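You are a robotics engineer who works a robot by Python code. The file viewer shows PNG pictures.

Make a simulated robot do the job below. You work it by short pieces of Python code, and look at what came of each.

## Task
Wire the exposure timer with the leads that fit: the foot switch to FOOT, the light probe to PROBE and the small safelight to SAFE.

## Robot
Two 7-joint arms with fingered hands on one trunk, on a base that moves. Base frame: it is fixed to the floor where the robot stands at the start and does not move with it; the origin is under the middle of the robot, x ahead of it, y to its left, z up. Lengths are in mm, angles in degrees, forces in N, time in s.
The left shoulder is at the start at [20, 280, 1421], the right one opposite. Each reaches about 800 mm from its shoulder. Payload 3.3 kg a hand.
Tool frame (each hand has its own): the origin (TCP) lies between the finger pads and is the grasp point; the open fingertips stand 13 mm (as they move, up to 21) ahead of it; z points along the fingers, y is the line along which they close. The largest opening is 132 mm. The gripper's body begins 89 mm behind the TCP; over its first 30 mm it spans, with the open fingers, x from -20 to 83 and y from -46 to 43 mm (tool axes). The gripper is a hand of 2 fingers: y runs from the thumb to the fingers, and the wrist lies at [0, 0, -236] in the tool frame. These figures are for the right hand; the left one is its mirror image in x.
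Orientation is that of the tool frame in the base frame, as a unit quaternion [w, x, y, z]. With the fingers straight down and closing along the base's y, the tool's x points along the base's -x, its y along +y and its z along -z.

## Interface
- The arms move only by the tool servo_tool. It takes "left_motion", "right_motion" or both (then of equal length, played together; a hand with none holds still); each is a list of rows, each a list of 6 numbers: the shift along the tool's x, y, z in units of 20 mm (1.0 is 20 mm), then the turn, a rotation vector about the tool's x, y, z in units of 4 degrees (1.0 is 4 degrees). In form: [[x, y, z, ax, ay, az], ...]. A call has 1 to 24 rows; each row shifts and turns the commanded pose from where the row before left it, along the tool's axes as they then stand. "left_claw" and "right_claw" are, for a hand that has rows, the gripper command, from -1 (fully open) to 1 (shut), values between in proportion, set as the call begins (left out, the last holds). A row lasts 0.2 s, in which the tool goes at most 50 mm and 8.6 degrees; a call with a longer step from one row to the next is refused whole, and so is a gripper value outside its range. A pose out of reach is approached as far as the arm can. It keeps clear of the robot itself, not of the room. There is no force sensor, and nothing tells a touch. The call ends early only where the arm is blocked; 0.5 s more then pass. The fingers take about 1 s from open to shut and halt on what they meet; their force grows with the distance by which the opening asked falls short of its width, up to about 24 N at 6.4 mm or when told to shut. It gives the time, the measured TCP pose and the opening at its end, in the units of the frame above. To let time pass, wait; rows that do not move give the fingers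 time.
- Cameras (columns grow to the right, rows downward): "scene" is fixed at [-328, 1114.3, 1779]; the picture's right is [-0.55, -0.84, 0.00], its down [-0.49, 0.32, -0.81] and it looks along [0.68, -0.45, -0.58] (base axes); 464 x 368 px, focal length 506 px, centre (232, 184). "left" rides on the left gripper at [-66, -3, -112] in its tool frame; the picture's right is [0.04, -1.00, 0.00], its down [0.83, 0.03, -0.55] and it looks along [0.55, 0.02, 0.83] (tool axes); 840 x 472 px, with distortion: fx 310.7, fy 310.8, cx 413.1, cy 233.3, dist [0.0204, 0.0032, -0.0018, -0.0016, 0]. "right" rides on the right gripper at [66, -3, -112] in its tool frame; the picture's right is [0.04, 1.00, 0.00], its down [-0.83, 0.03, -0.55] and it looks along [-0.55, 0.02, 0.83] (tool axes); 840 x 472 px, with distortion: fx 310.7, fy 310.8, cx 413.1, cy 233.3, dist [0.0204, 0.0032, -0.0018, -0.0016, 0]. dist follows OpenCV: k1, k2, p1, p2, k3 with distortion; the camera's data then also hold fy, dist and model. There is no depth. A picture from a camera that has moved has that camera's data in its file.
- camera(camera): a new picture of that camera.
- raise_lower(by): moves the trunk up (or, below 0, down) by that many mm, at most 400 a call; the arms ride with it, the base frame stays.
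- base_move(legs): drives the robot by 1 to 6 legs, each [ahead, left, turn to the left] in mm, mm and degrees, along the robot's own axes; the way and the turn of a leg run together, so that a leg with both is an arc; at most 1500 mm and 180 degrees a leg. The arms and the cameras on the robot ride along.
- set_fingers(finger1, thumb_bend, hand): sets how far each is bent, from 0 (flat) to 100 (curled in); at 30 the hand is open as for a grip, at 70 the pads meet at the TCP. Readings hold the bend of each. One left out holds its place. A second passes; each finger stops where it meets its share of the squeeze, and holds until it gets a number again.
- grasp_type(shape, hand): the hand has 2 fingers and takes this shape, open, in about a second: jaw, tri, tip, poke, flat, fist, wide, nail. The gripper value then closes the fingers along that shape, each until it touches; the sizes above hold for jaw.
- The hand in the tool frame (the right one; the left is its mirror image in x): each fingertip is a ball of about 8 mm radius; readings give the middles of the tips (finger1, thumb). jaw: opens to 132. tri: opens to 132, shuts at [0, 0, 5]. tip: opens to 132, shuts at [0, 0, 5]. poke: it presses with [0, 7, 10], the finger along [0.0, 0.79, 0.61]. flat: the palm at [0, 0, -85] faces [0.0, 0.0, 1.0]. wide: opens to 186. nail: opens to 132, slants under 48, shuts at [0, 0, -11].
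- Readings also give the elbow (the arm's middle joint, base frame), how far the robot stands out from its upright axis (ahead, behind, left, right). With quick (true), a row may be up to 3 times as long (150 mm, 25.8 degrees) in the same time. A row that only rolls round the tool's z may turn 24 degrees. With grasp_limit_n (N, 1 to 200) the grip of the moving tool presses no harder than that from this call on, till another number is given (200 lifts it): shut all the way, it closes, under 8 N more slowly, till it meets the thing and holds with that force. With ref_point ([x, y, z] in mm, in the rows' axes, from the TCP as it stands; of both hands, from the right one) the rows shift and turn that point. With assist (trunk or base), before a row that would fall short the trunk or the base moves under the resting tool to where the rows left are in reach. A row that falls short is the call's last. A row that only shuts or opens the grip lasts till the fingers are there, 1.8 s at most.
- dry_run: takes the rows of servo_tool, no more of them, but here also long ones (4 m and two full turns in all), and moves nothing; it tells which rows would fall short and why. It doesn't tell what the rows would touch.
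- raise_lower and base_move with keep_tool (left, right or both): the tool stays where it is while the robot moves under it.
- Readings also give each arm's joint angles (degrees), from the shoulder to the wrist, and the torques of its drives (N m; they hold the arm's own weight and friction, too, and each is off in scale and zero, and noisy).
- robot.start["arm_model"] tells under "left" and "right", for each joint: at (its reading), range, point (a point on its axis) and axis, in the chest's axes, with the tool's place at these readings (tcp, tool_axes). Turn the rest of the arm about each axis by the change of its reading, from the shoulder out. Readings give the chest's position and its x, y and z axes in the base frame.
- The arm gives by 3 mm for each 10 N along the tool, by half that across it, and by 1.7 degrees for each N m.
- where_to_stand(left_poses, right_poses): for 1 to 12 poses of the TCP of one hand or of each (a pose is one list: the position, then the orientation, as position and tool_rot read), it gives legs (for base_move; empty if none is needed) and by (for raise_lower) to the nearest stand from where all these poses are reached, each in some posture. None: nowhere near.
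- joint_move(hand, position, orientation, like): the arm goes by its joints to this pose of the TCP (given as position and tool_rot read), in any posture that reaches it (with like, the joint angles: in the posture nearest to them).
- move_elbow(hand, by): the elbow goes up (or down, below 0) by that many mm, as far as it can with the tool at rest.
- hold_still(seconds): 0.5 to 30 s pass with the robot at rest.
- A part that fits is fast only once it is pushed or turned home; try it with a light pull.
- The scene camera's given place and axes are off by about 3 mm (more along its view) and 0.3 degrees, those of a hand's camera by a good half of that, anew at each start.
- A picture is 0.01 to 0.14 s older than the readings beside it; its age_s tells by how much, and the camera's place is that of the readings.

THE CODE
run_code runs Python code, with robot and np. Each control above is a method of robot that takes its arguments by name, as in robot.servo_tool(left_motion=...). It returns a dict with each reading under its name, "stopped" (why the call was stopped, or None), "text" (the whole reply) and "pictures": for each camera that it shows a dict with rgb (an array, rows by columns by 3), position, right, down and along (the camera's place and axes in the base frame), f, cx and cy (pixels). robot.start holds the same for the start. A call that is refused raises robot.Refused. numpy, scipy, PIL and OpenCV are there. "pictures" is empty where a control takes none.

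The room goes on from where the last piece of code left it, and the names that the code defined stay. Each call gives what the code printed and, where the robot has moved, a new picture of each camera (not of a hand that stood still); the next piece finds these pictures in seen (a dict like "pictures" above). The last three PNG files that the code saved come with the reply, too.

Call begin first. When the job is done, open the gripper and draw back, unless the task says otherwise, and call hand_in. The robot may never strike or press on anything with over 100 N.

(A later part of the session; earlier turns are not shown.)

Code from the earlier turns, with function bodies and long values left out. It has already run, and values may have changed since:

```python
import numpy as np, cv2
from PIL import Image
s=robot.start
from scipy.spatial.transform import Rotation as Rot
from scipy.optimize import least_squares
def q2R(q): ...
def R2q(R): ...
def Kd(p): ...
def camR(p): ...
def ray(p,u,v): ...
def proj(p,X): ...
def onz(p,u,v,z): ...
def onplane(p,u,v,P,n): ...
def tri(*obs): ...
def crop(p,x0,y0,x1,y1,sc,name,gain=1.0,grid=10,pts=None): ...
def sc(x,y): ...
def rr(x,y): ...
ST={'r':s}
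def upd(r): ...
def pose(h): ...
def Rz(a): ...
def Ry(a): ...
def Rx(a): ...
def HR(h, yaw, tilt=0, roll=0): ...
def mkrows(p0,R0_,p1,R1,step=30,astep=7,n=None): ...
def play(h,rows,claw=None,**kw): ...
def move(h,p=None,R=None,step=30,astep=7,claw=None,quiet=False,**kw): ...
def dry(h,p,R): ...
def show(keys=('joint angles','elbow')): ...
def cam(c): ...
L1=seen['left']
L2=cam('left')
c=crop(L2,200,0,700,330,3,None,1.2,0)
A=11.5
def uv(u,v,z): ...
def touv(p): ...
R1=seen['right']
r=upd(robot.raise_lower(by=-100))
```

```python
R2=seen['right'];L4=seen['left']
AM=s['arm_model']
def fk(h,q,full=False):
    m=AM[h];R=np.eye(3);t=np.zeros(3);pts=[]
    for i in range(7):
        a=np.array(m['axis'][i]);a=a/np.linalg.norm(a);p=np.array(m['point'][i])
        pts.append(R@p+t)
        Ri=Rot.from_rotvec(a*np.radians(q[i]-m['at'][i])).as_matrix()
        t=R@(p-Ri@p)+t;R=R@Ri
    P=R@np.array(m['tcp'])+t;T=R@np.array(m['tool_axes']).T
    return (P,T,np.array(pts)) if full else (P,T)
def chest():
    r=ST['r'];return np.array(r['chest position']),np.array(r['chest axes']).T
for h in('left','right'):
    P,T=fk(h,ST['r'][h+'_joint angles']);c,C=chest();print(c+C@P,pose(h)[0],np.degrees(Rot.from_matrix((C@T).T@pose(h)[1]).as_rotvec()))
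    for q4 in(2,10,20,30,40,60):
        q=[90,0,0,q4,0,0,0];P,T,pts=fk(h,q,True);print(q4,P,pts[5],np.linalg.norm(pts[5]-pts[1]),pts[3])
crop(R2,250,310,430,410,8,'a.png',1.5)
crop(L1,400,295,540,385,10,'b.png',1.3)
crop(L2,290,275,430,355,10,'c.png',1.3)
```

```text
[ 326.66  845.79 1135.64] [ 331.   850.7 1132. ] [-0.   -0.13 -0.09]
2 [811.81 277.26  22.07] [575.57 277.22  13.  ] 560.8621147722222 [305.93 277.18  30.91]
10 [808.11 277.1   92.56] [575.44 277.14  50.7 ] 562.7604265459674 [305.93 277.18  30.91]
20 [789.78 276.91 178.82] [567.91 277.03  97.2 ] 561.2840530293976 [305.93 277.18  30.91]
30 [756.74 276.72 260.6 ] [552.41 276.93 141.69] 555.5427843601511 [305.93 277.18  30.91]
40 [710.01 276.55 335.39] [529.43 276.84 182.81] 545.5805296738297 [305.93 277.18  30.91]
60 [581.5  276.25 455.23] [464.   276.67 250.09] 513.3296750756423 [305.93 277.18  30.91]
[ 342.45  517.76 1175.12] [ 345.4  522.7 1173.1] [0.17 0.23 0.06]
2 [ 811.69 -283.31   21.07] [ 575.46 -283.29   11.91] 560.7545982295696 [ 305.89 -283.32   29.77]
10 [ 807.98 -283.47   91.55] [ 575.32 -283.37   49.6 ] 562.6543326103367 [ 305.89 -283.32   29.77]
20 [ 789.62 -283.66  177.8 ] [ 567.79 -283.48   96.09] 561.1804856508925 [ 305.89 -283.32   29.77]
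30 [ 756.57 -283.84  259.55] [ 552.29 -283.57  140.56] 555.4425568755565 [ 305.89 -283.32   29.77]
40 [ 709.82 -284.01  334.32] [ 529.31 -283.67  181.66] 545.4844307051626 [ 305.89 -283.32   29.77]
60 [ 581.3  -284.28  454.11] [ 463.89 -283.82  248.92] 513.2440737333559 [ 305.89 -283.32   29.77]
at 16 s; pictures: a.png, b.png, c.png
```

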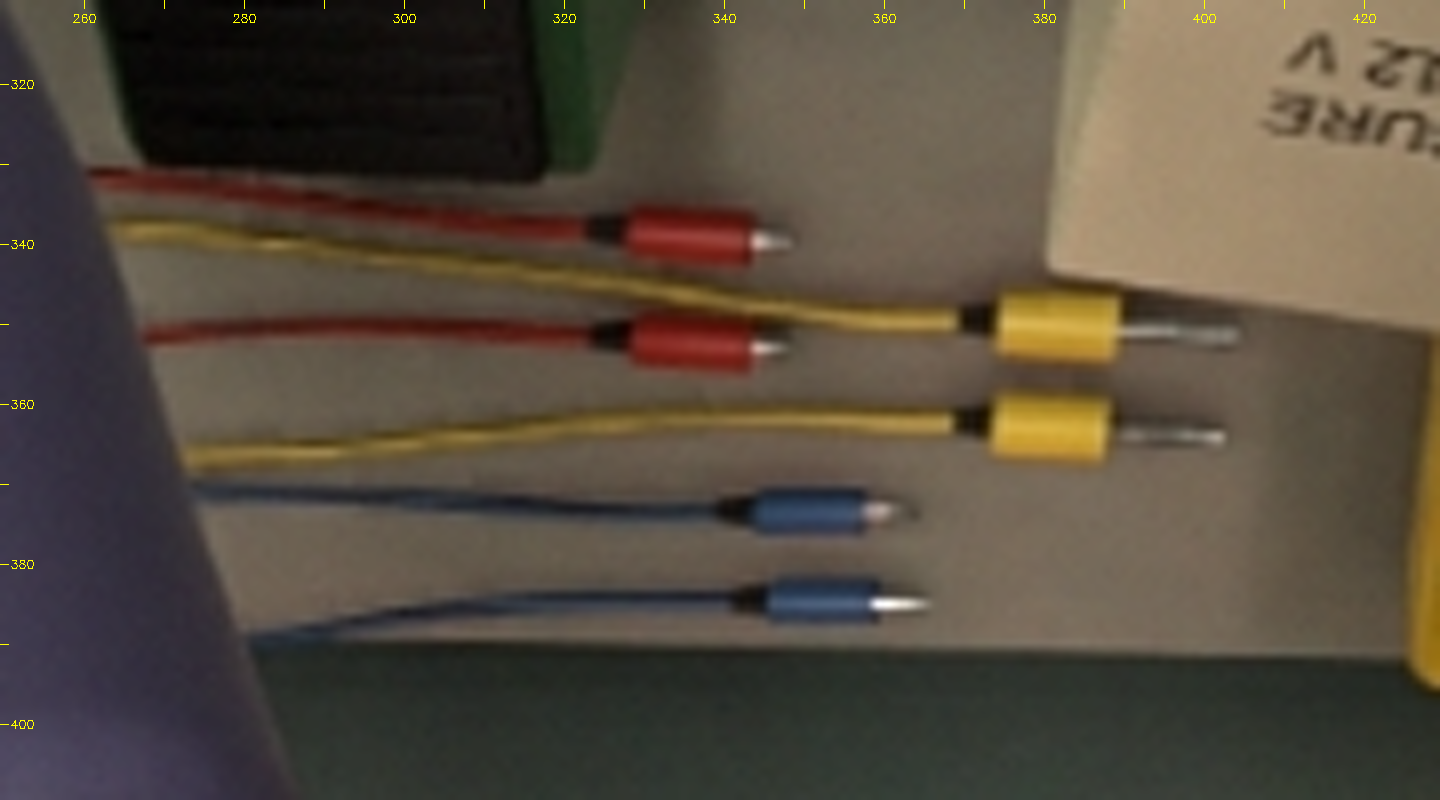

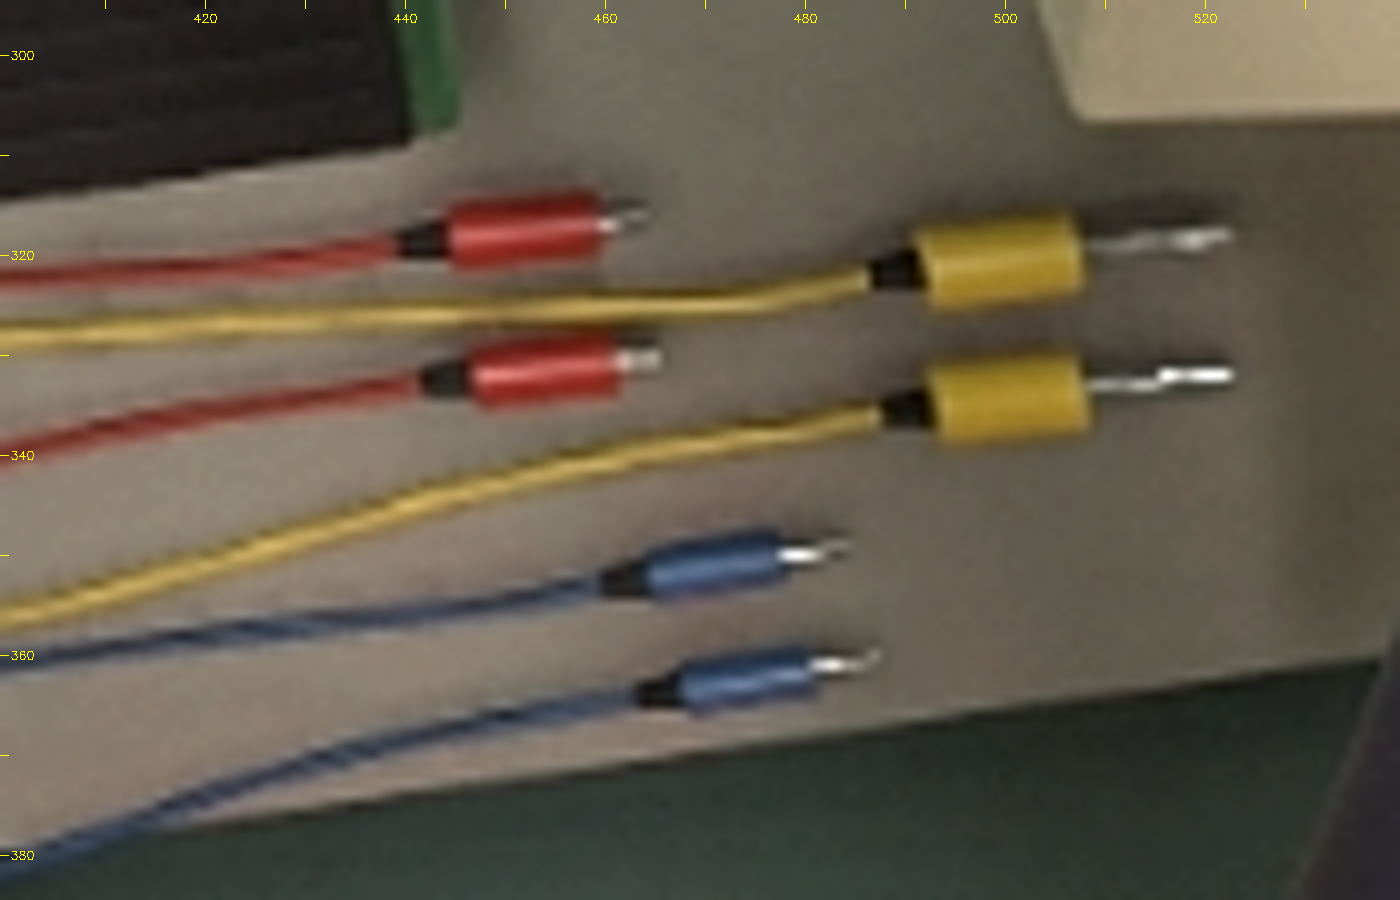

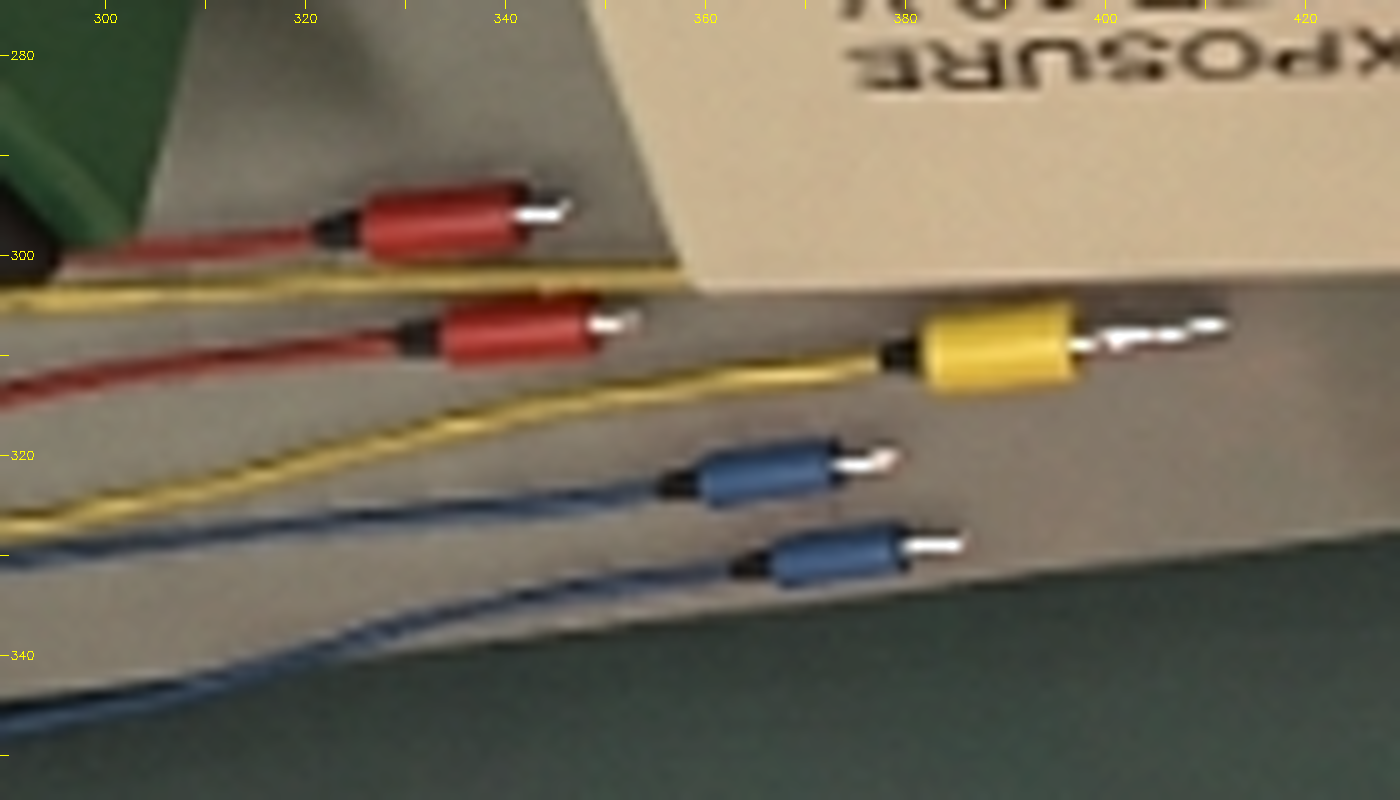

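```python
def a_(x,y): return (R2,250+x/8-.5,310+y/8-.5)
def b_(x,y): return (L1,400+x/10-.5,295+y/10-.5)
def c_(x,y): return (L2,290+x/10-.5,275+y/10-.5)
def T(n,*o):
    X,e=tri(*o);print(n,'xyz',X,'uv',touv(X),e);return X
T('red near rear',a_(627,232),b_(447,238),c_(360,227))
T('red near tip',a_(795,242),b_(648,214),c_(570,208))
T('red far rear',a_(630,340),b_(470,377),c_(440,335))
T('red far tip',a_(792,348),b_(662,357),c_(640,320))
T('yel near rear',a_(997,324),b_(920,270))
T('yel near tip',a_(1240,334),b_(1233,236))
T('yel far rear',a_(990,425),b_(930,405),c_(922,352))
T('yel far tip',a_(1225,437),b_(1235,375),c_(1228,324))
T('blue near rear',a_(753,511),b_(647,575),c_(698,480))
T('blue near tip',a_(918,513),b_(850,545),c_(900,455))
T('blue far rear',a_(767,601),b_(680,690),c_(770,563))
T('blue far tip',a_(930,604),b_(880,657),c_(967,541))
for o in [a_(400,645),a_(1400,658),b_(300,822),b_(1380,660)]: print('back edge',touv(onz(*o,902)))
for o in [(R2,10,82),(R2,700,119),(R1,66,72),(R1,648,101),(R1,35,283),(R1,85,346),(R1,541,357)]: print('edge',touv(onz(*o,902)))
T('cab bottom R',(R1,292,49),(R2,281,51))
print('cab',touv(onz(R2,281,51,0)),touv(onz(R1,292,49,0)),touv(onz(R2,281,51,80)),touv(onz(R1,292,49,80)))
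print('base front',touv(onz(R2,415,16,0)),touv(onz(R2,415,14,200)), touv([9.6,447.4,0]))
Image.fromarray(seen['scene']['rgb']).resize((464*3,368*3),Image.LANCZOS).save('a.png')
crop(R2,60,0,700,150,2,'b.png',1.5,20)
```

```text
red near rear xyz [790.85 467.91 904.7 ] uv [868.25 300.84 904.7 ] [4.33 1.29 3.23]
red near tip xyz [787.31 505.93 903.61] uv [872.37 338.8  903.61] [4.31 1.82 2.65]
red far rear xyz [831.06 472.81 904.52] uv [908.63 297.63 904.52] [4.4  1.23 3.28]
red far tip xyz [828.5  510.71 903.08] uv [913.69 335.28 903.08] [4.09 1.78 2.44]
yel near rear xyz [810.94 559.46 900.71] uv [906.2  386.55 900.71] [3.02 3.02]
yel near tip xyz [811.75 620.72 893.01] uv [919.2  446.42 893.01] [2.41 2.41]
yel far rear xyz [841.19 562.64 905.97] uv [936.47 383.64 905.97] [4.87 1.46 3.5 ]
yel far tip xyz [835.33 621.03 904.74] uv [942.37 442.02 904.74] [4.26 1.33 3.09]
blue near rear xyz [895.67 510.44 903.58] uv [979.45 321.62 903.58] [4.54 1.27 3.35]
blue near tip xyz [890.1  552.06 901.75] uv [982.3  363.52 901.75] [4.3  1.48 2.88]
blue far rear xyz [934.83 519.24 903.83] uv [1019.59  322.44  903.83] [4.63 1.23 3.46]
blue far tip xyz [927.7  561.61 902.8 ] uv [1021.04  365.39  902.8 ] [4.75 2.08 2.68]
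back edge [1055.43  221.39  902.  ]
back edge [1051.56  495.92  902.  ]
back edge [1048.84  232.68  902.  ]
back edge [1044.54  466.16  902.  ]
edge [456.93   9.62 902.  ]
edge [457.31 780.1  902.  ]
edge [459.71 -24.67 902.  ]
edge [456.22 779.91 902.  ]
edge [ 854.36 -298.81  902.  ]
edge [1055.9  -308.28  902.  ]
edge [1055.84  791.08  902.  ]
cab bottom R xyz [454.09 117.45 130.75] uv [468.39  24.56 130.75] [0.73 0.73]
cab [477.76 -22.73   0.  ] [478.57 -18.79   0.  ] [471.59   6.13  80.  ] [472.78   7.8   80.  ]
base front [353.81 445.78   0.  ] [353.15 444.79 200.  ] [ 98.6 436.5   0. ]
at 16 s; pictures: a.png, b.png
```

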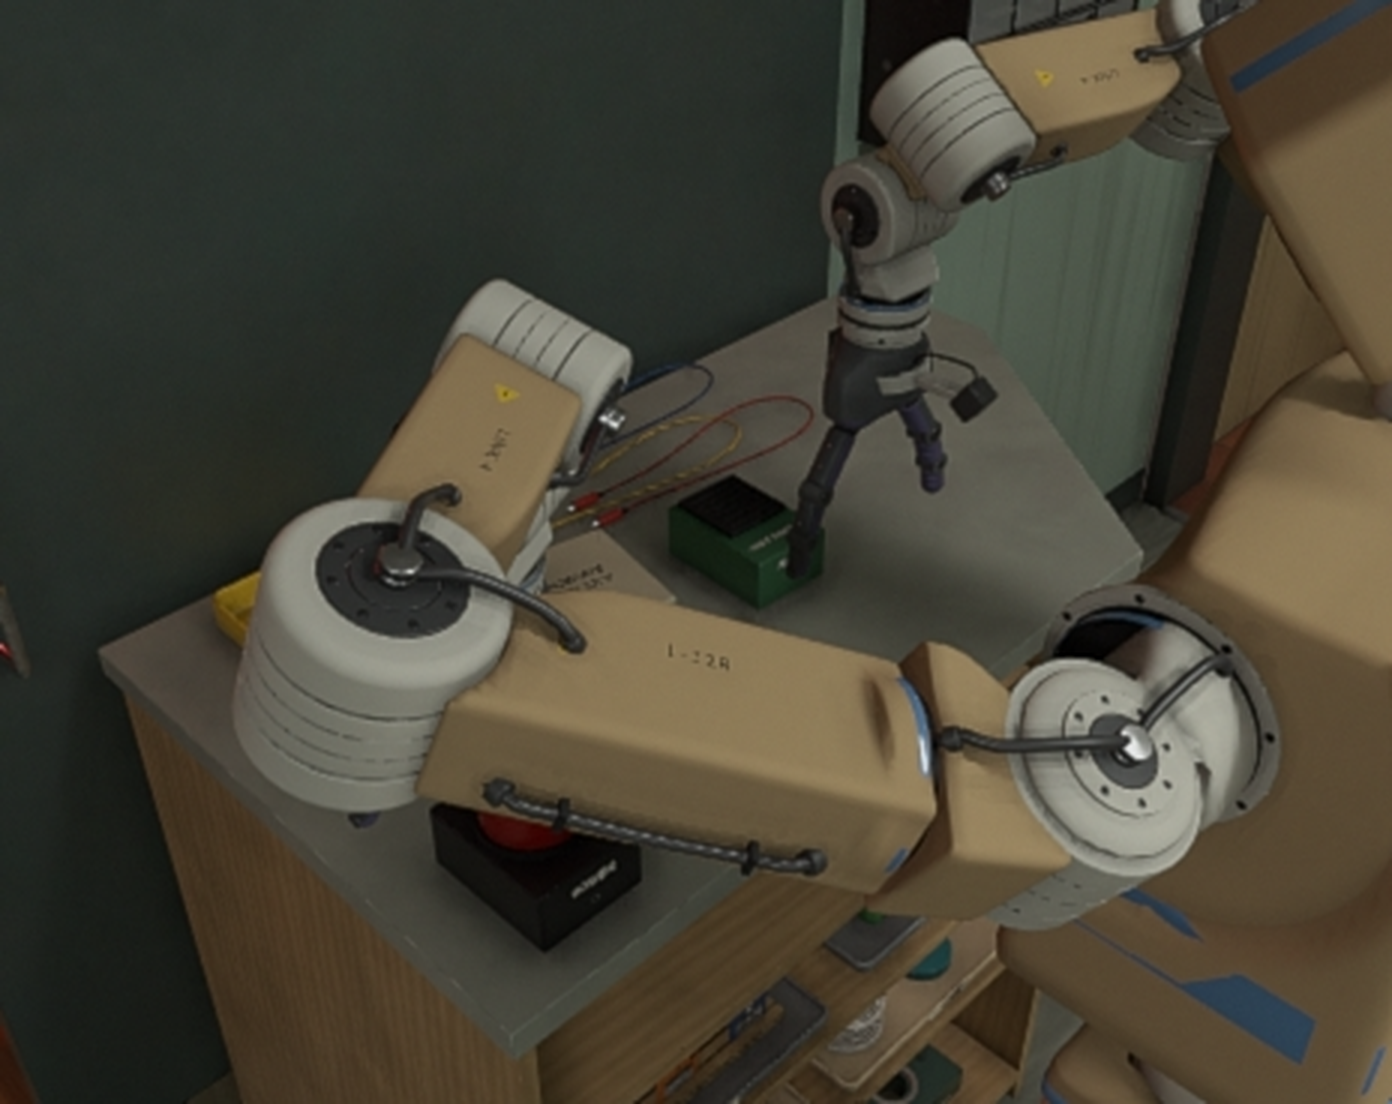

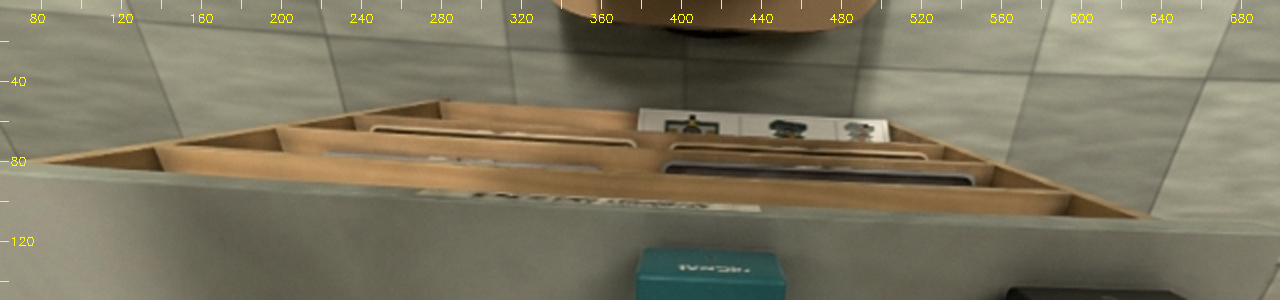

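```python
VIEWS=[]
def snap(h):
    r=robot.camera(camera=h); p=r['pictures'][h]; p=dict(p); p['hand']=h; p['tcp'],p['R']=pose(h); p['base']=ST['r']['robot x, y, heading']; p['tips']=ST['r'][h+'_fingertips']
    return p
def still(t=0.5): return upd(robot.hold_still(seconds=t))
def reach(h,p,R):
    p0,R0_=pose(h); rows=mkrows(p0,R0_,np.array(p,float),R,n=12)
    t=robot.dry_run(**{h+'_motion':rows})['text']; ok=t.startswith('every row')
    if not ok: print('NO:',t.split('\n')[0])
    return ok
for (u,v,z,yaw,tilt) in [(480,440,1080,0,15),(500,330,1060,30,20),(540,450,1060,-20,25),(560,300,1080,70,5),(420,430,1020,0,30),(570,260,1020,0,25),(580,450,1100,20,35)]:
    p=uv(u,v,z);R=HR('right',A+yaw,tilt)
    if reach('right',p,R):
        move('right',p,R); still(); VIEWS.append(snap('right'))
def sheet(vs,name,cols=2,gain=1.3):
    ims=[np.clip(v['rgb'][::-1,::-1]*gain,0,255).astype(np.uint8) for v in vs]
    while len(ims)%cols: ims.append(np.zeros_like(ims[0]))
    Image.fromarray(np.vstack([np.hstack(ims[i:i+cols]) for i in range(0,len(ims),cols)])).save(name)
sheet(VIEWS,'a.png'); show()
```

```text
right at [ 383.1  525.4 1079.8] err [ 0.46 -1.46 -0.2 ] rot err [0.07 0.1  0.21] w 131.8
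right at [ 423.4  422.4 1059.2] err [-0.77 -0.66 -0.8 ] rot err [-0.05  0.03 -0.11] w 131.8
NO: right hand would fall short: row 10, 11, 12 (row 10: the arm would meet the robot's body; short by 5.0 mm and 2.0 degrees; no clear posture reaches the last pose from here; it does with the base 71.0 mm ahead and 71.0 to the left; it does with the tool turned by [11.0, 9.0, 5.0] degrees about the base axes; with assist the robot looks for a place from which the rows are in reach)
right at [ 488.7  406.8 1081. ] err [-0.25  1.18  1.  ] rot err [-0.03  0.12  0.14] w 131.8
NO: right hand would fall short: row 11, 12 (row 11: the arm would meet the robot's body; short by 5.0 mm and 2.0 degrees; the last pose is in reach with the trunk moved by 50.0 mm; with assist the robot looks for a place from which the rows are in reach)
right at [ 507.3  368.1 1020.8] err [ 0.58 -0.32  0.8 ] rot err [ 0.17 -0.4  -0.42] w 131.8
right at [ 477.8  555.4 1096.3] err [-0.84 -1.2  -3.7 ] rot err [-0.18  0.23  0.12] w 131.8
left [331.3, 850.6, 1131.1] 132.1 [[121.0, 51.5, -104.2, 119.3, -83.7, 7.3, 67.0], [102.4, 965.7, 1416.3]]
right [477.6, 555.7, 1096.1] 131.8 [[112.3, -3.1, -110.4, 92.8, -59.3, -13.2, 76.8], [343.1, 278.4, 1416.3]]
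[9.6, 447.4, 11.3] [12.5, 450.8, 1318.8] [0.0081, 0.0033, 1.0] [-601.0, 160.0] [524.0, 286.0, 559.0, 335.0] 28.7
at 29 s; pictures: scene, right, a.png
```

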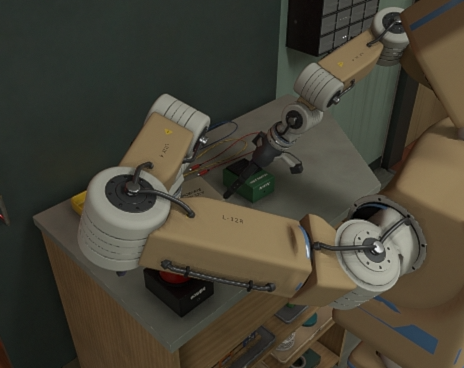

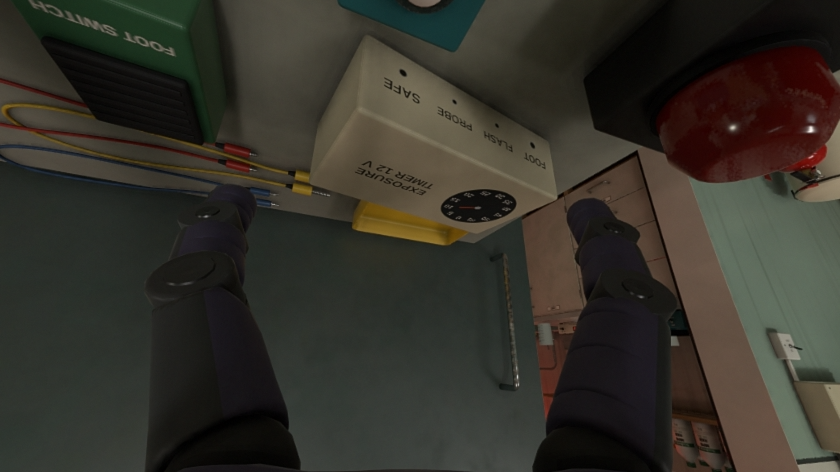

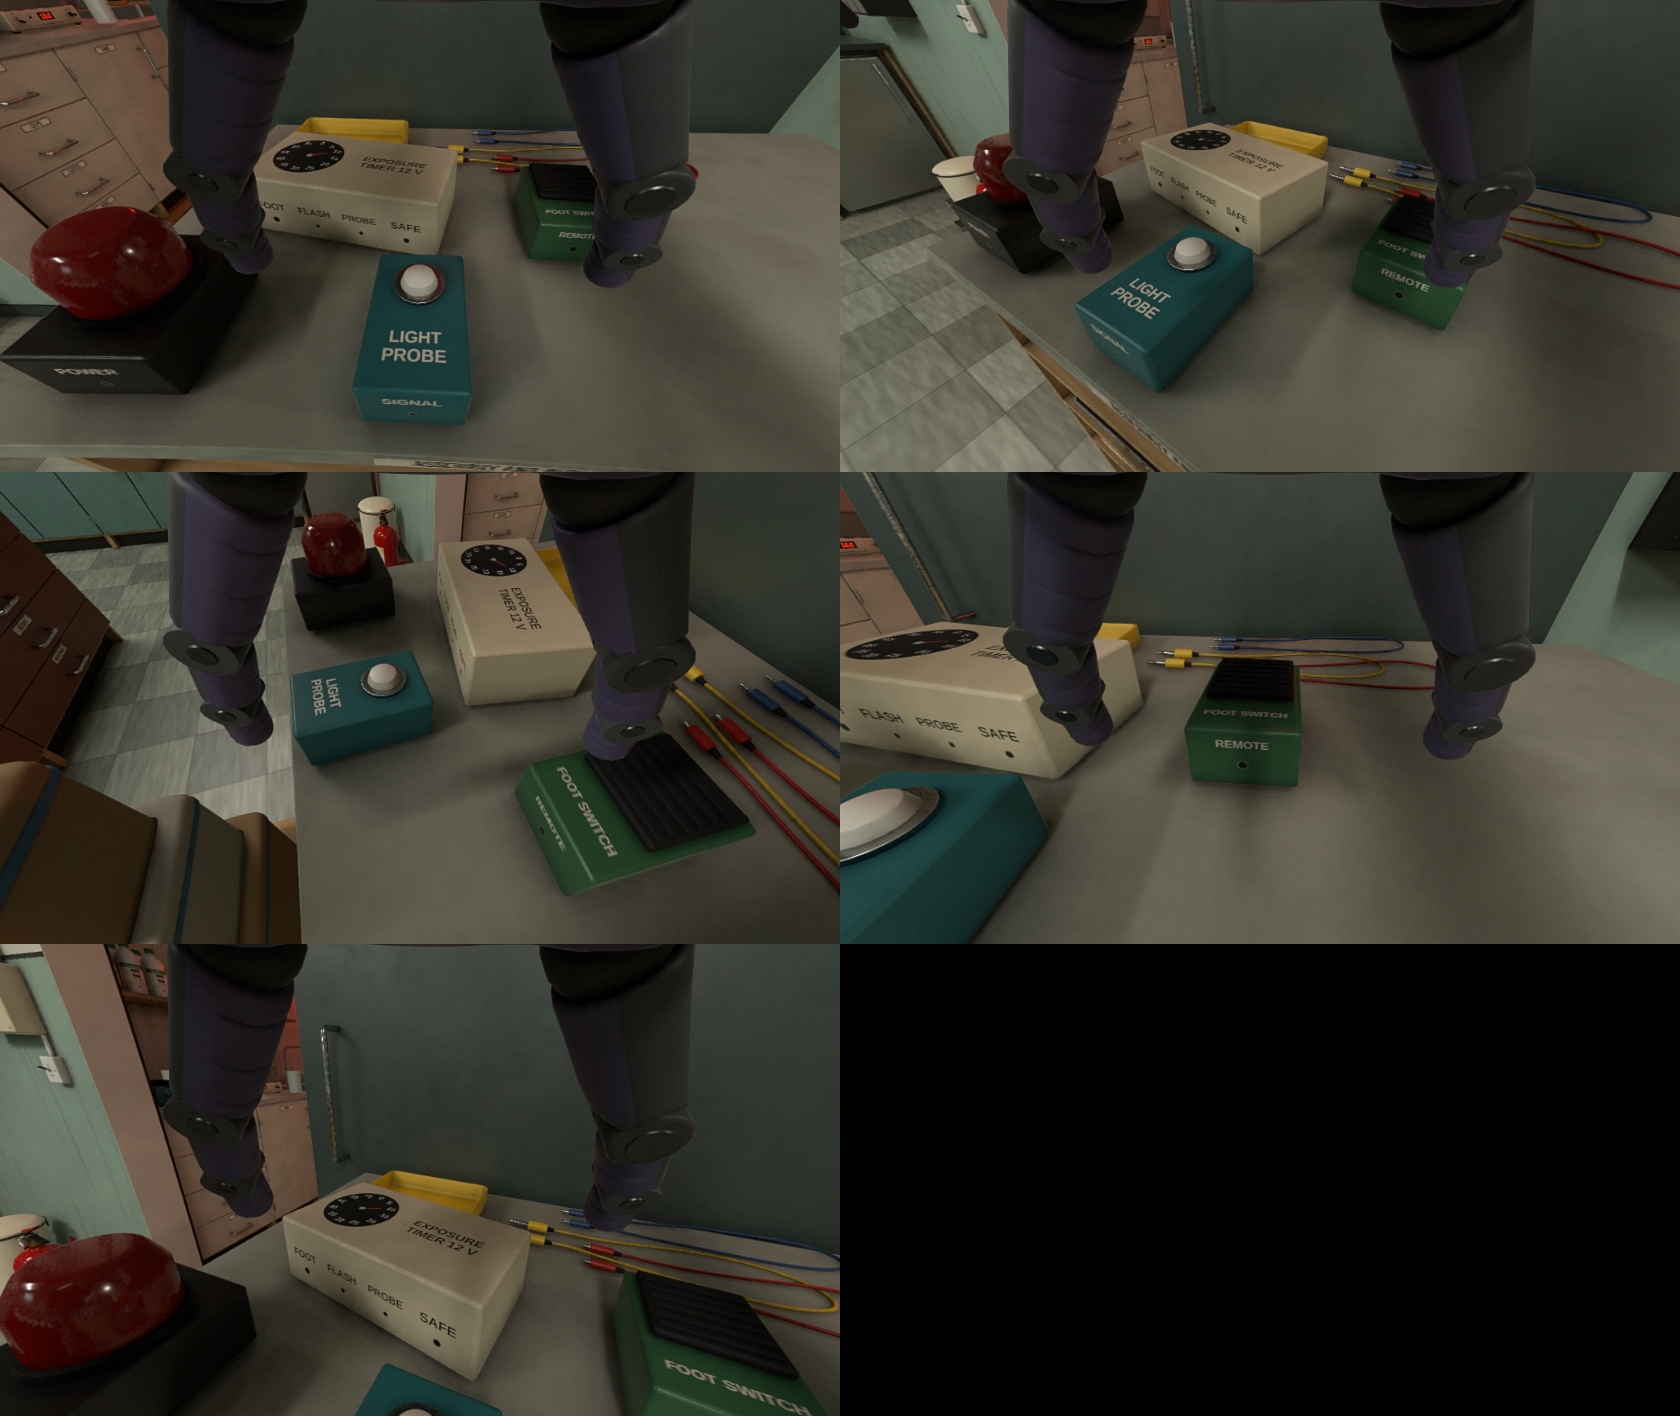

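```python
for (u,v,z,yaw,tilt) in [(570,450,1070,20,10),(560,400,1050,35,0),(480,400,1030,15,10),(490,250,1050,10,10)]:
    p=uv(u,v,z);R=HR('right',A+yaw,tilt)
    if reach('right',p,R):
        move('right',p,R); still(); VIEWS.append(snap('right'))
move('right',uv(490,120,1130),HR('right',A,0))
for (u,v,z,yaw,tilt) in [(480,680,1130,0,10),(470,560,1110,-20,10),(540,500,1080,-20,15),(500,480,1050,-35,10),(560,480,1090,-65,0),(480,500,1100,0,20)]:
    p=uv(u,v,z);R=HR('left',A+yaw,tilt)
    if reach('left',p,R):
        move('left',p,R); still(); VIEWS.append(snap('left'))
sheet(VIEWS[5:9],'a.png');sheet(VIEWS[9:],'b.png'); show(); print(len(VIEWS))
```

```text
right at [ 471.4  555.  1075.4] err [2.56 0.39 5.4 ] rot err [ 1.37 -1.78  0.14] w 131.8
NO: right hand would fall short: row 11, 12 (row 11: the arm would meet the robot's body; short by 5.0 mm and 2.0 degrees; no clear posture reaches the last pose from here; it does with the base 100.0 mm ahead and 0.0 to the left; it does with the tool turned by [10.0, 11.0, 0.0] degrees about the base axes; with assist the robot looks for a place from which the rows are in reach)
right at [ 388.1  487.1 1030.3] err [-2.52 -0.57  0.3 ] rot err [ 0.19 -0.21 -0.26] w 131.8
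right at [ 429.4  343.1 1050.9] err [-0.92  0.43  0.9 ] rot err [-0.11  0.4   0.02] w 131.8
right at [ 456.2  215.6 1127.8] err [-0.04  0.32 -2.2 ] rot err [ 0.37 -0.19 -0.02] w 131.8
left at [ 333.9  764.3 1127.1] err [-0.89  2.25 -2.9 ] rot err [ 0.03  0.21 -0.21] w 132.1
left at [ 349.3  641.8 1113.2] err [ 0.38 -0.66  3.2 ] rot err [ 0.03 -0.25  0.1 ] w 132.1
left at [ 427.8  597.4 1078.8] err [-1.68 -0.22 -1.2 ] rot err [-0.03  0.14  0.05] w 132.1
left at [ 397.1  569.6 1049.7] err [ 2.83 -0.45 -0.3 ] rot err [ 0.25  0.1  -0.23] w 132.1
NO: left hand would fall short: row 12 (row 12: the arm would meet the robot's body; short by 5.0 mm and 2.0 degrees; no clear posture reaches the last pose from here; it does with the base 100.0 mm ahead and 0.0 to the left; it does with the tool turned by [9.0, -12.0, 0.0] degrees about the base axes; with assist the robot looks for a place from which the rows are in reach)
left at [ 368.9  586.8 1099.2] err [-1.78  1.14 -0.8 ] rot err [-0.25 -0.05 -0.12] w 132.1
left [368.7, 586.6, 1099.3] 132.1 [[120.1, 0.2, -106.4, 110.3, -71.1, 3.4, 109.0], [227.1, 752.1, 1456.9]]
right [456.4, 214.1, 1128.4] 131.8 [[129.5, 38.5, -123.9, 103.1, -75.6, 26.9, 59.3], [313.9, 57.3, 1460.8]]
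[9.6, 447.4, 11.3] [13.8, 447.6, 1316.6] [0.0087, 0.0005, 1.0] [-601.0, 160.0] [440.0, 286.0, 337.0, 519.0] 46.5
13
at 47 s; pictures: scene, right, left, a.png, b.png
```

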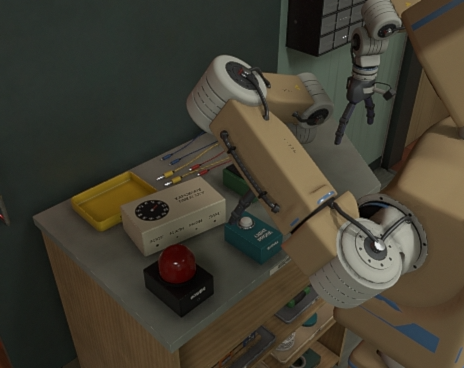

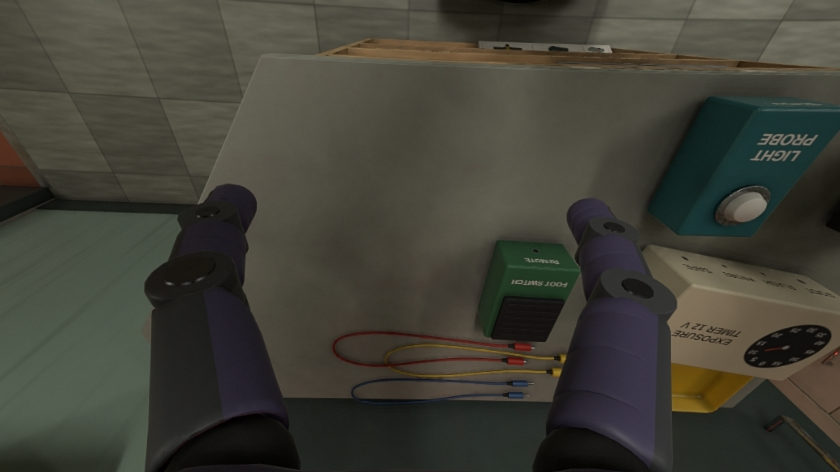

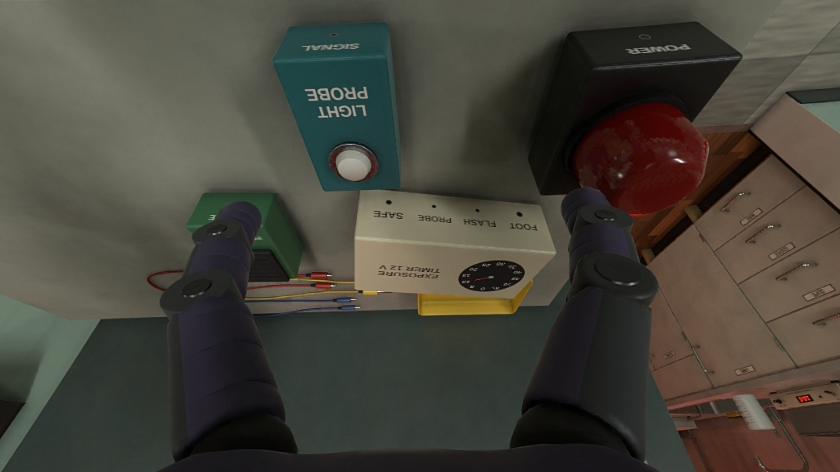

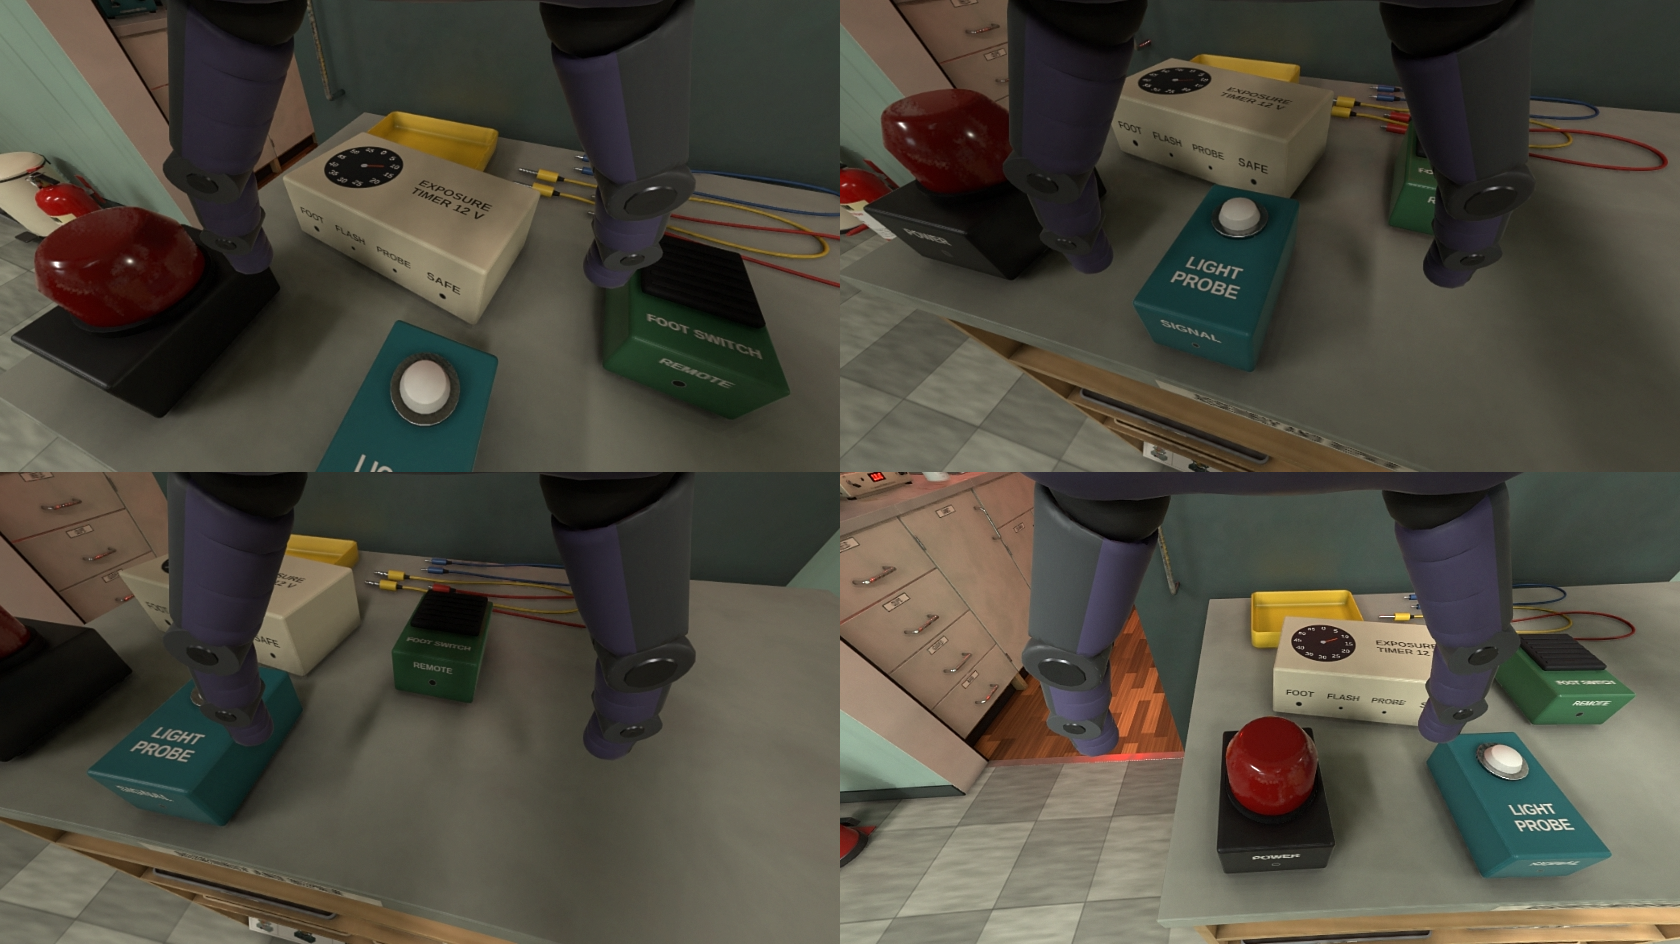

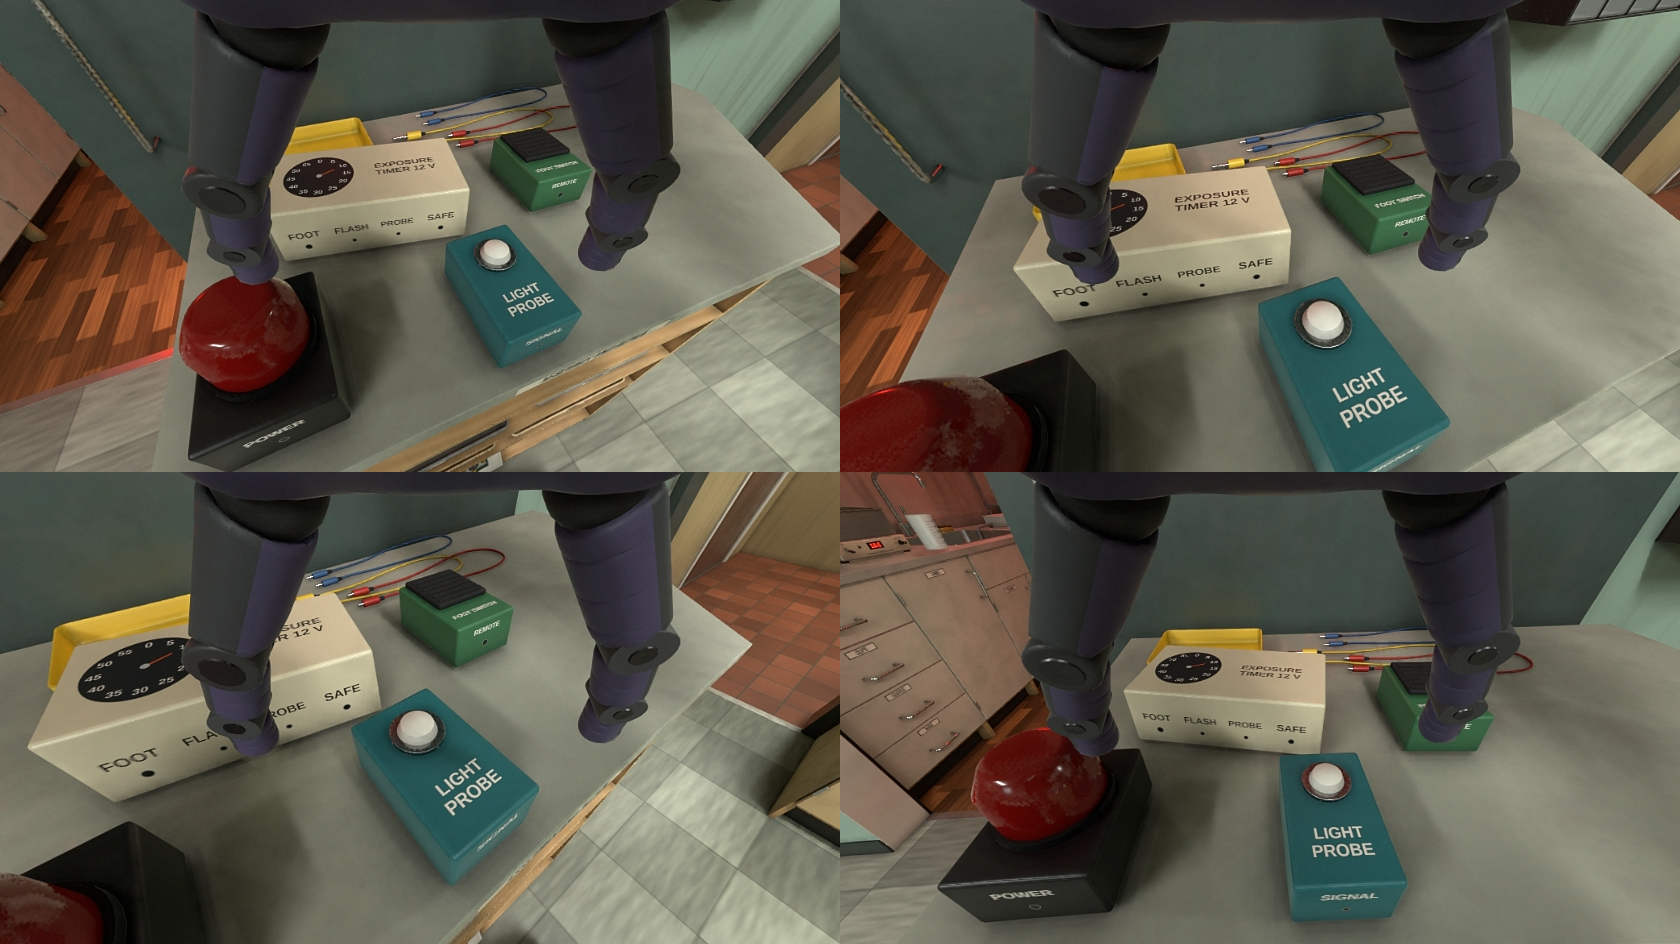

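```python
def fl(i,x,y): return (VIEWS[i],839-x%840,471-y%472)
G={}
G['FOOT']=T('FOOT',fl(0,276,218),fl(4,307,1270),fl(5,317,229),fl(9,308,246))
G['FLASH']=T('FLASH',fl(0,317,226),fl(4,343,1290),fl(5,353,248),fl(9,354,240))
G['PROBE']=T('PROBE',fl(0,361,233),fl(4,385,1314),fl(5,394,270),fl(9,398,233))
G['SAFE']=T('SAFE',fl(0,406,240),fl(4,436,1343),fl(5,442,296),fl(9,440,227))
G['REMOTE']=T('REMOTE',fl(0,573,248),fl(3,1242,765),fl(5,679,383),fl(9,560,194))
G['SIGNAL']=T('SIGNAL',fl(0,412,413),fl(6,1196,345),fl(12,1346,908))
G['POWER']=T('POWER',fl(0,106,383),fl(9,284,439),fl(12,1035,907),fl(8,1275,864))
G['dial']=T('dial',fl(0,309,156),fl(5,364,166),fl(9,319,176),fl(2,494,560))
tiles=[]
for v in VIEWS:
    row=[]
    for k,X in G.items():
        u,w=proj(v,X)[0]; 
        if 10<u<830 and 10<w<462:
            c=crop(v,round(u)-10,round(w)-10,round(u)+10,round(w)+10,5,None,1.6,0,[(u,w)])
        else: c=np.zeros((100,100,3),np.uint8)
        row.append(c)
    tiles.append(np.vstack(row))
Image.fromarray(np.hstack(tiles)).save('a.png')
```

```text
FOOT xyz [543.85 751.86 934.02] uv [682.82 628.34 934.02] [1.1  0.72 1.24 2.05]
FLASH xyz [544.63 697.51 932.91] uv [672.76 574.93 932.91] [1.13 1.03 1.83 2.57]
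PROBE xyz [545.03 642.26 933.36] uv [662.14 520.71 933.36] [0.39 0.45 2.01 2.09]
SAFE xyz [546.11 587.73 932.74] uv [652.32 467.06 932.74] [0.25 0.33 1.68 2.2 ]
REMOTE xyz [582.21 403.32 929.8 ] uv [650.93 279.15 929.8 ] [0.94 0.09 1.55 2.42]
SIGNAL xyz [374.09 530.95 932.2 ] uv [472.44 445.71 932.2 ] [0.93 1.49 1.59]
POWER xyz [341.82 756.09 931.53] uv [485.7  672.77 931.53] [1.84 1.58 1.7  1.49]
dial xyz [611.   730.56 987.27] uv [744.39 594.08 987.27] [1.72 1.57 3.59 2.54]
at 47 s; pictures: a.png
```

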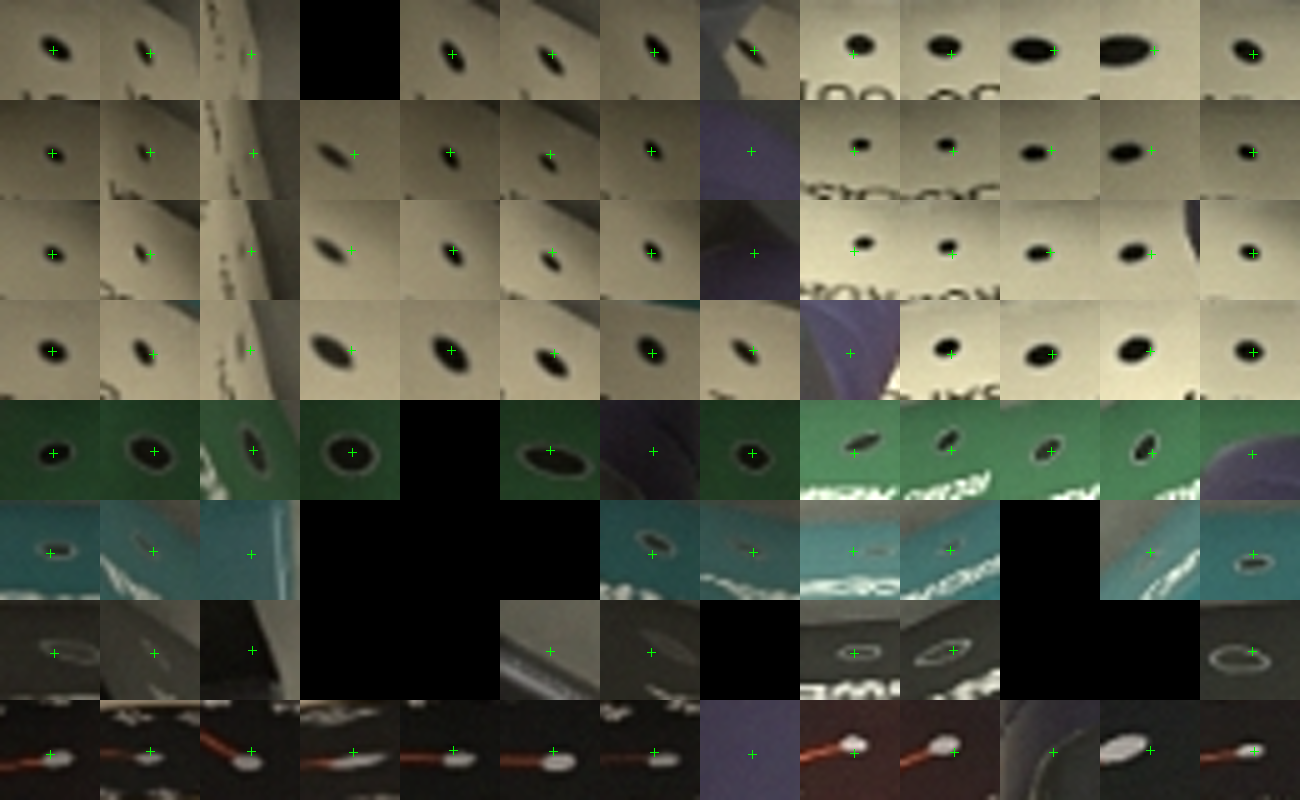

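```python
from scipy import ndimage as ndi
def blob(p,u,v,r=9,dark=True,frac=0.5):
    im=p['rgb'].astype(float).mean(2); x0=int(round(u))-r;y0=int(round(v))-r
    if x0<0 or y0<0 or x0+2*r+1>840 or y0+2*r+1>472: return None
    c=im[y0:y0+2*r+1,x0:x0+2*r+1]; c=c if dark else 255-c
    bg=np.median(c); yy,xx=np.mgrid[:2*r+1,:2*r+1]
    sm=ndi.gaussian_filter(c,0.7)+((xx-r)**2+(yy-r)**2>(0.7*r)**2)*999
    j,i=np.unravel_index(sm.argmin(),c.shape); lo=c[j,i]
    lab,_=ndi.label(c<lo+frac*(bg-lo)); m=ndi.binary_dilation(lab==lab[j,i],iterations=1)
    w=np.clip((bg-c)/(bg-lo),0,1)*m
    return np.array([x0+(w*xx).sum()/w.sum(),y0+(w*yy).sum()/w.sum()])
OK={'FOOT':[0,1,4,5,6,8,9,10,12],'FLASH':[0,1,3,4,5,6,8,9,10,11,12],'PROBE':[0,1,3,4,5,6,8,9,10,11,12],'SAFE':[0,1,3,4,5,6,7,9,10,11,12],'REMOTE':[0,1,2,3,5,7,8,9,10,11],'dial':[0,1,2,4,5,6,8,9,12]}
OBS=[]
for k,l in OK.items():
    for i in l:
        u,w=proj(VIEWS[i],G[k])[0]; b=blob(VIEWS[i],u,w,dark=(k!='dial'))
        if b is not None: OBS.append((k,i,b))
def man(k,i,x,y):
    u,w=proj(VIEWS[i],G[k])[0]; OBS.append((k,i,np.array([round(u)-10+(x%100+.5)/5-.5,round(w)-10+(y%100+.5)/5-.5])))
man('SIGNAL',0,57,550);man('SIGNAL',6,656,543);man('SIGNAL',12,1253,563);man('SIGNAL',8,877,551);man('SIGNAL',7,743,548)
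man('POWER',0,68,652);man('POWER',8,859,652);man('POWER',9,943,653);man('POWER',12,1240,658)
def corr(p,c,dv=None):
    q=dict(p);R=camR(p);pos=np.array(p['position'],float)+R@c[:3];R=R@Rot.from_rotvec(np.radians(c[3:6])).as_matrix()
    if dv is not None: pos=pos+dv[:3];R=Rot.from_rotvec(np.radians(dv[3:])).as_matrix()@R
    q['position']=pos;q['right'],q['down'],q['along']=R.T;return q
keys=list(G)
def ba(sp,sr):
    def res(x):
        c={'right':x[:6],'left':x[6:12]};P=x[12:12+3*len(keys)].reshape(-1,3);D=x[12+3*len(keys):].reshape(-1,6)
        cams=[corr(v,c[v['hand']],D[i]) for i,v in enumerate(VIEWS)]
        out=[(proj(cams[i],P[keys.index(k)])[0]-b)/0.25 for k,i,b in OBS]
        out+=[x[:3]/2,x[3:6]/0.3,x[6:9]/2,x[9:12]/0.3,(D[:,:3]/sp).ravel(),(D[:,3:]/sr).ravel()]
        return np.concatenate(out)
    x0=np.concatenate([np.zeros(12),np.array([G[k] for k in keys]).ravel(),np.zeros(6*len(VIEWS))])
    o=least_squares(res,x0);x=o.x
    print('rms px',np.sqrt(np.mean((o.fun[:2*len(OBS)]*.25)**2)),'cost',o.cost,'\nR',x[:6],'L',x[6:12]);print(x[12:12+3*len(keys)].reshape(-1,3));return x
x=ba(0.01,0.001);x=ba(0.5,0.1);print(x[12+3*len(keys):].reshape(-1,6))
for v in VIEWS[:4]+VIEWS[-3:]: print(v['R'].T@(v['position']-v['tcp']), v['R'].T@v['along'])
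```

```text
rms px 0.3819623464954189 cost 171.4365420925427 
R [-0.37  0.19 -0.25  0.23  0.06 -0.07] L [ 3.38 -2.54 -4.67 -0.42 -0.06 -0.24]
[[546.22 756.11 929.23]
 [546.96 700.31 929.31]
 [547.85 644.64 929.28]
 [548.7  588.8  929.27]
 [582.85 403.01 929.03]
 [373.61 531.8  928.41]
 [340.03 759.14 929.38]
 [612.24 733.44 986.58]]
rms px 0.0571492032155625 cost 14.44115984915109 
R [-1.03 -0.35  0.83  0.27  0.01 -0.03] L [ 2.3  -1.07 -3.35 -0.14 -0.07 -0.1 ]
[[547.06 755.02 928.33]
 [547.77 699.25 928.25]
 [548.46 643.52 928.3 ]
 [549.16 587.68 928.3 ]
 [582.67 402.26 928.25]
 [374.59 530.75 927.61]
 [341.31 758.57 928.32]
 [612.53 731.8  985.71]]
[[ 0.02 -0.19  0.23 -0.01 -0.08  0.02]
 [-0.42 -0.05  0.13  0.06  0.04  0.05]
 [-0.13  0.01 -0.13 -0.04  0.03  0.05]
 [ 0.09  0.14 -0.13 -0.03 -0.    0.03]
 [ 0.02 -0.1  -0.16 -0.05  0.02 -0.01]
 [-0.45 -0.32 -0.01  0.    0.07 -0.06]
 [ 0.73  0.16 -0.03 -0.02 -0.05 -0.05]
 [ 0.19  0.01 -0.04 -0.02 -0.01 -0.03]
 [ 0.04  0.18  0.28 -0.03 -0.09  0.02]
 [-0.1  -0.02  0.33 -0.01 -0.07  0.04]
 [-0.09  0.22  0.01  0.08  0.02 -0.01]
 [-0.19  0.11 -0.02  0.02  0.03  0.02]
 [ 0.29 -0.15 -0.46 -0.05  0.06 -0.08]]
[  64.49   -2.97 -111.15] [-0.55  0.02  0.83]
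[  64.21   -2.07 -112.73] [-0.55  0.02  0.83]
[  65.54   -2.61 -112.28] [-0.55  0.02  0.83]
[  65.41   -3.14 -112.48] [-0.55  0.02  0.83]
[ -65.52   -1.61 -111.96] [0.55 0.02 0.83]
[ -66.04   -3.31 -111.68] [0.55 0.02 0.83]
[ -65.2    -1.82 -112.17] [0.55 0.02 0.83]
at 47 s; pictures: none, as the robot has not moved
```

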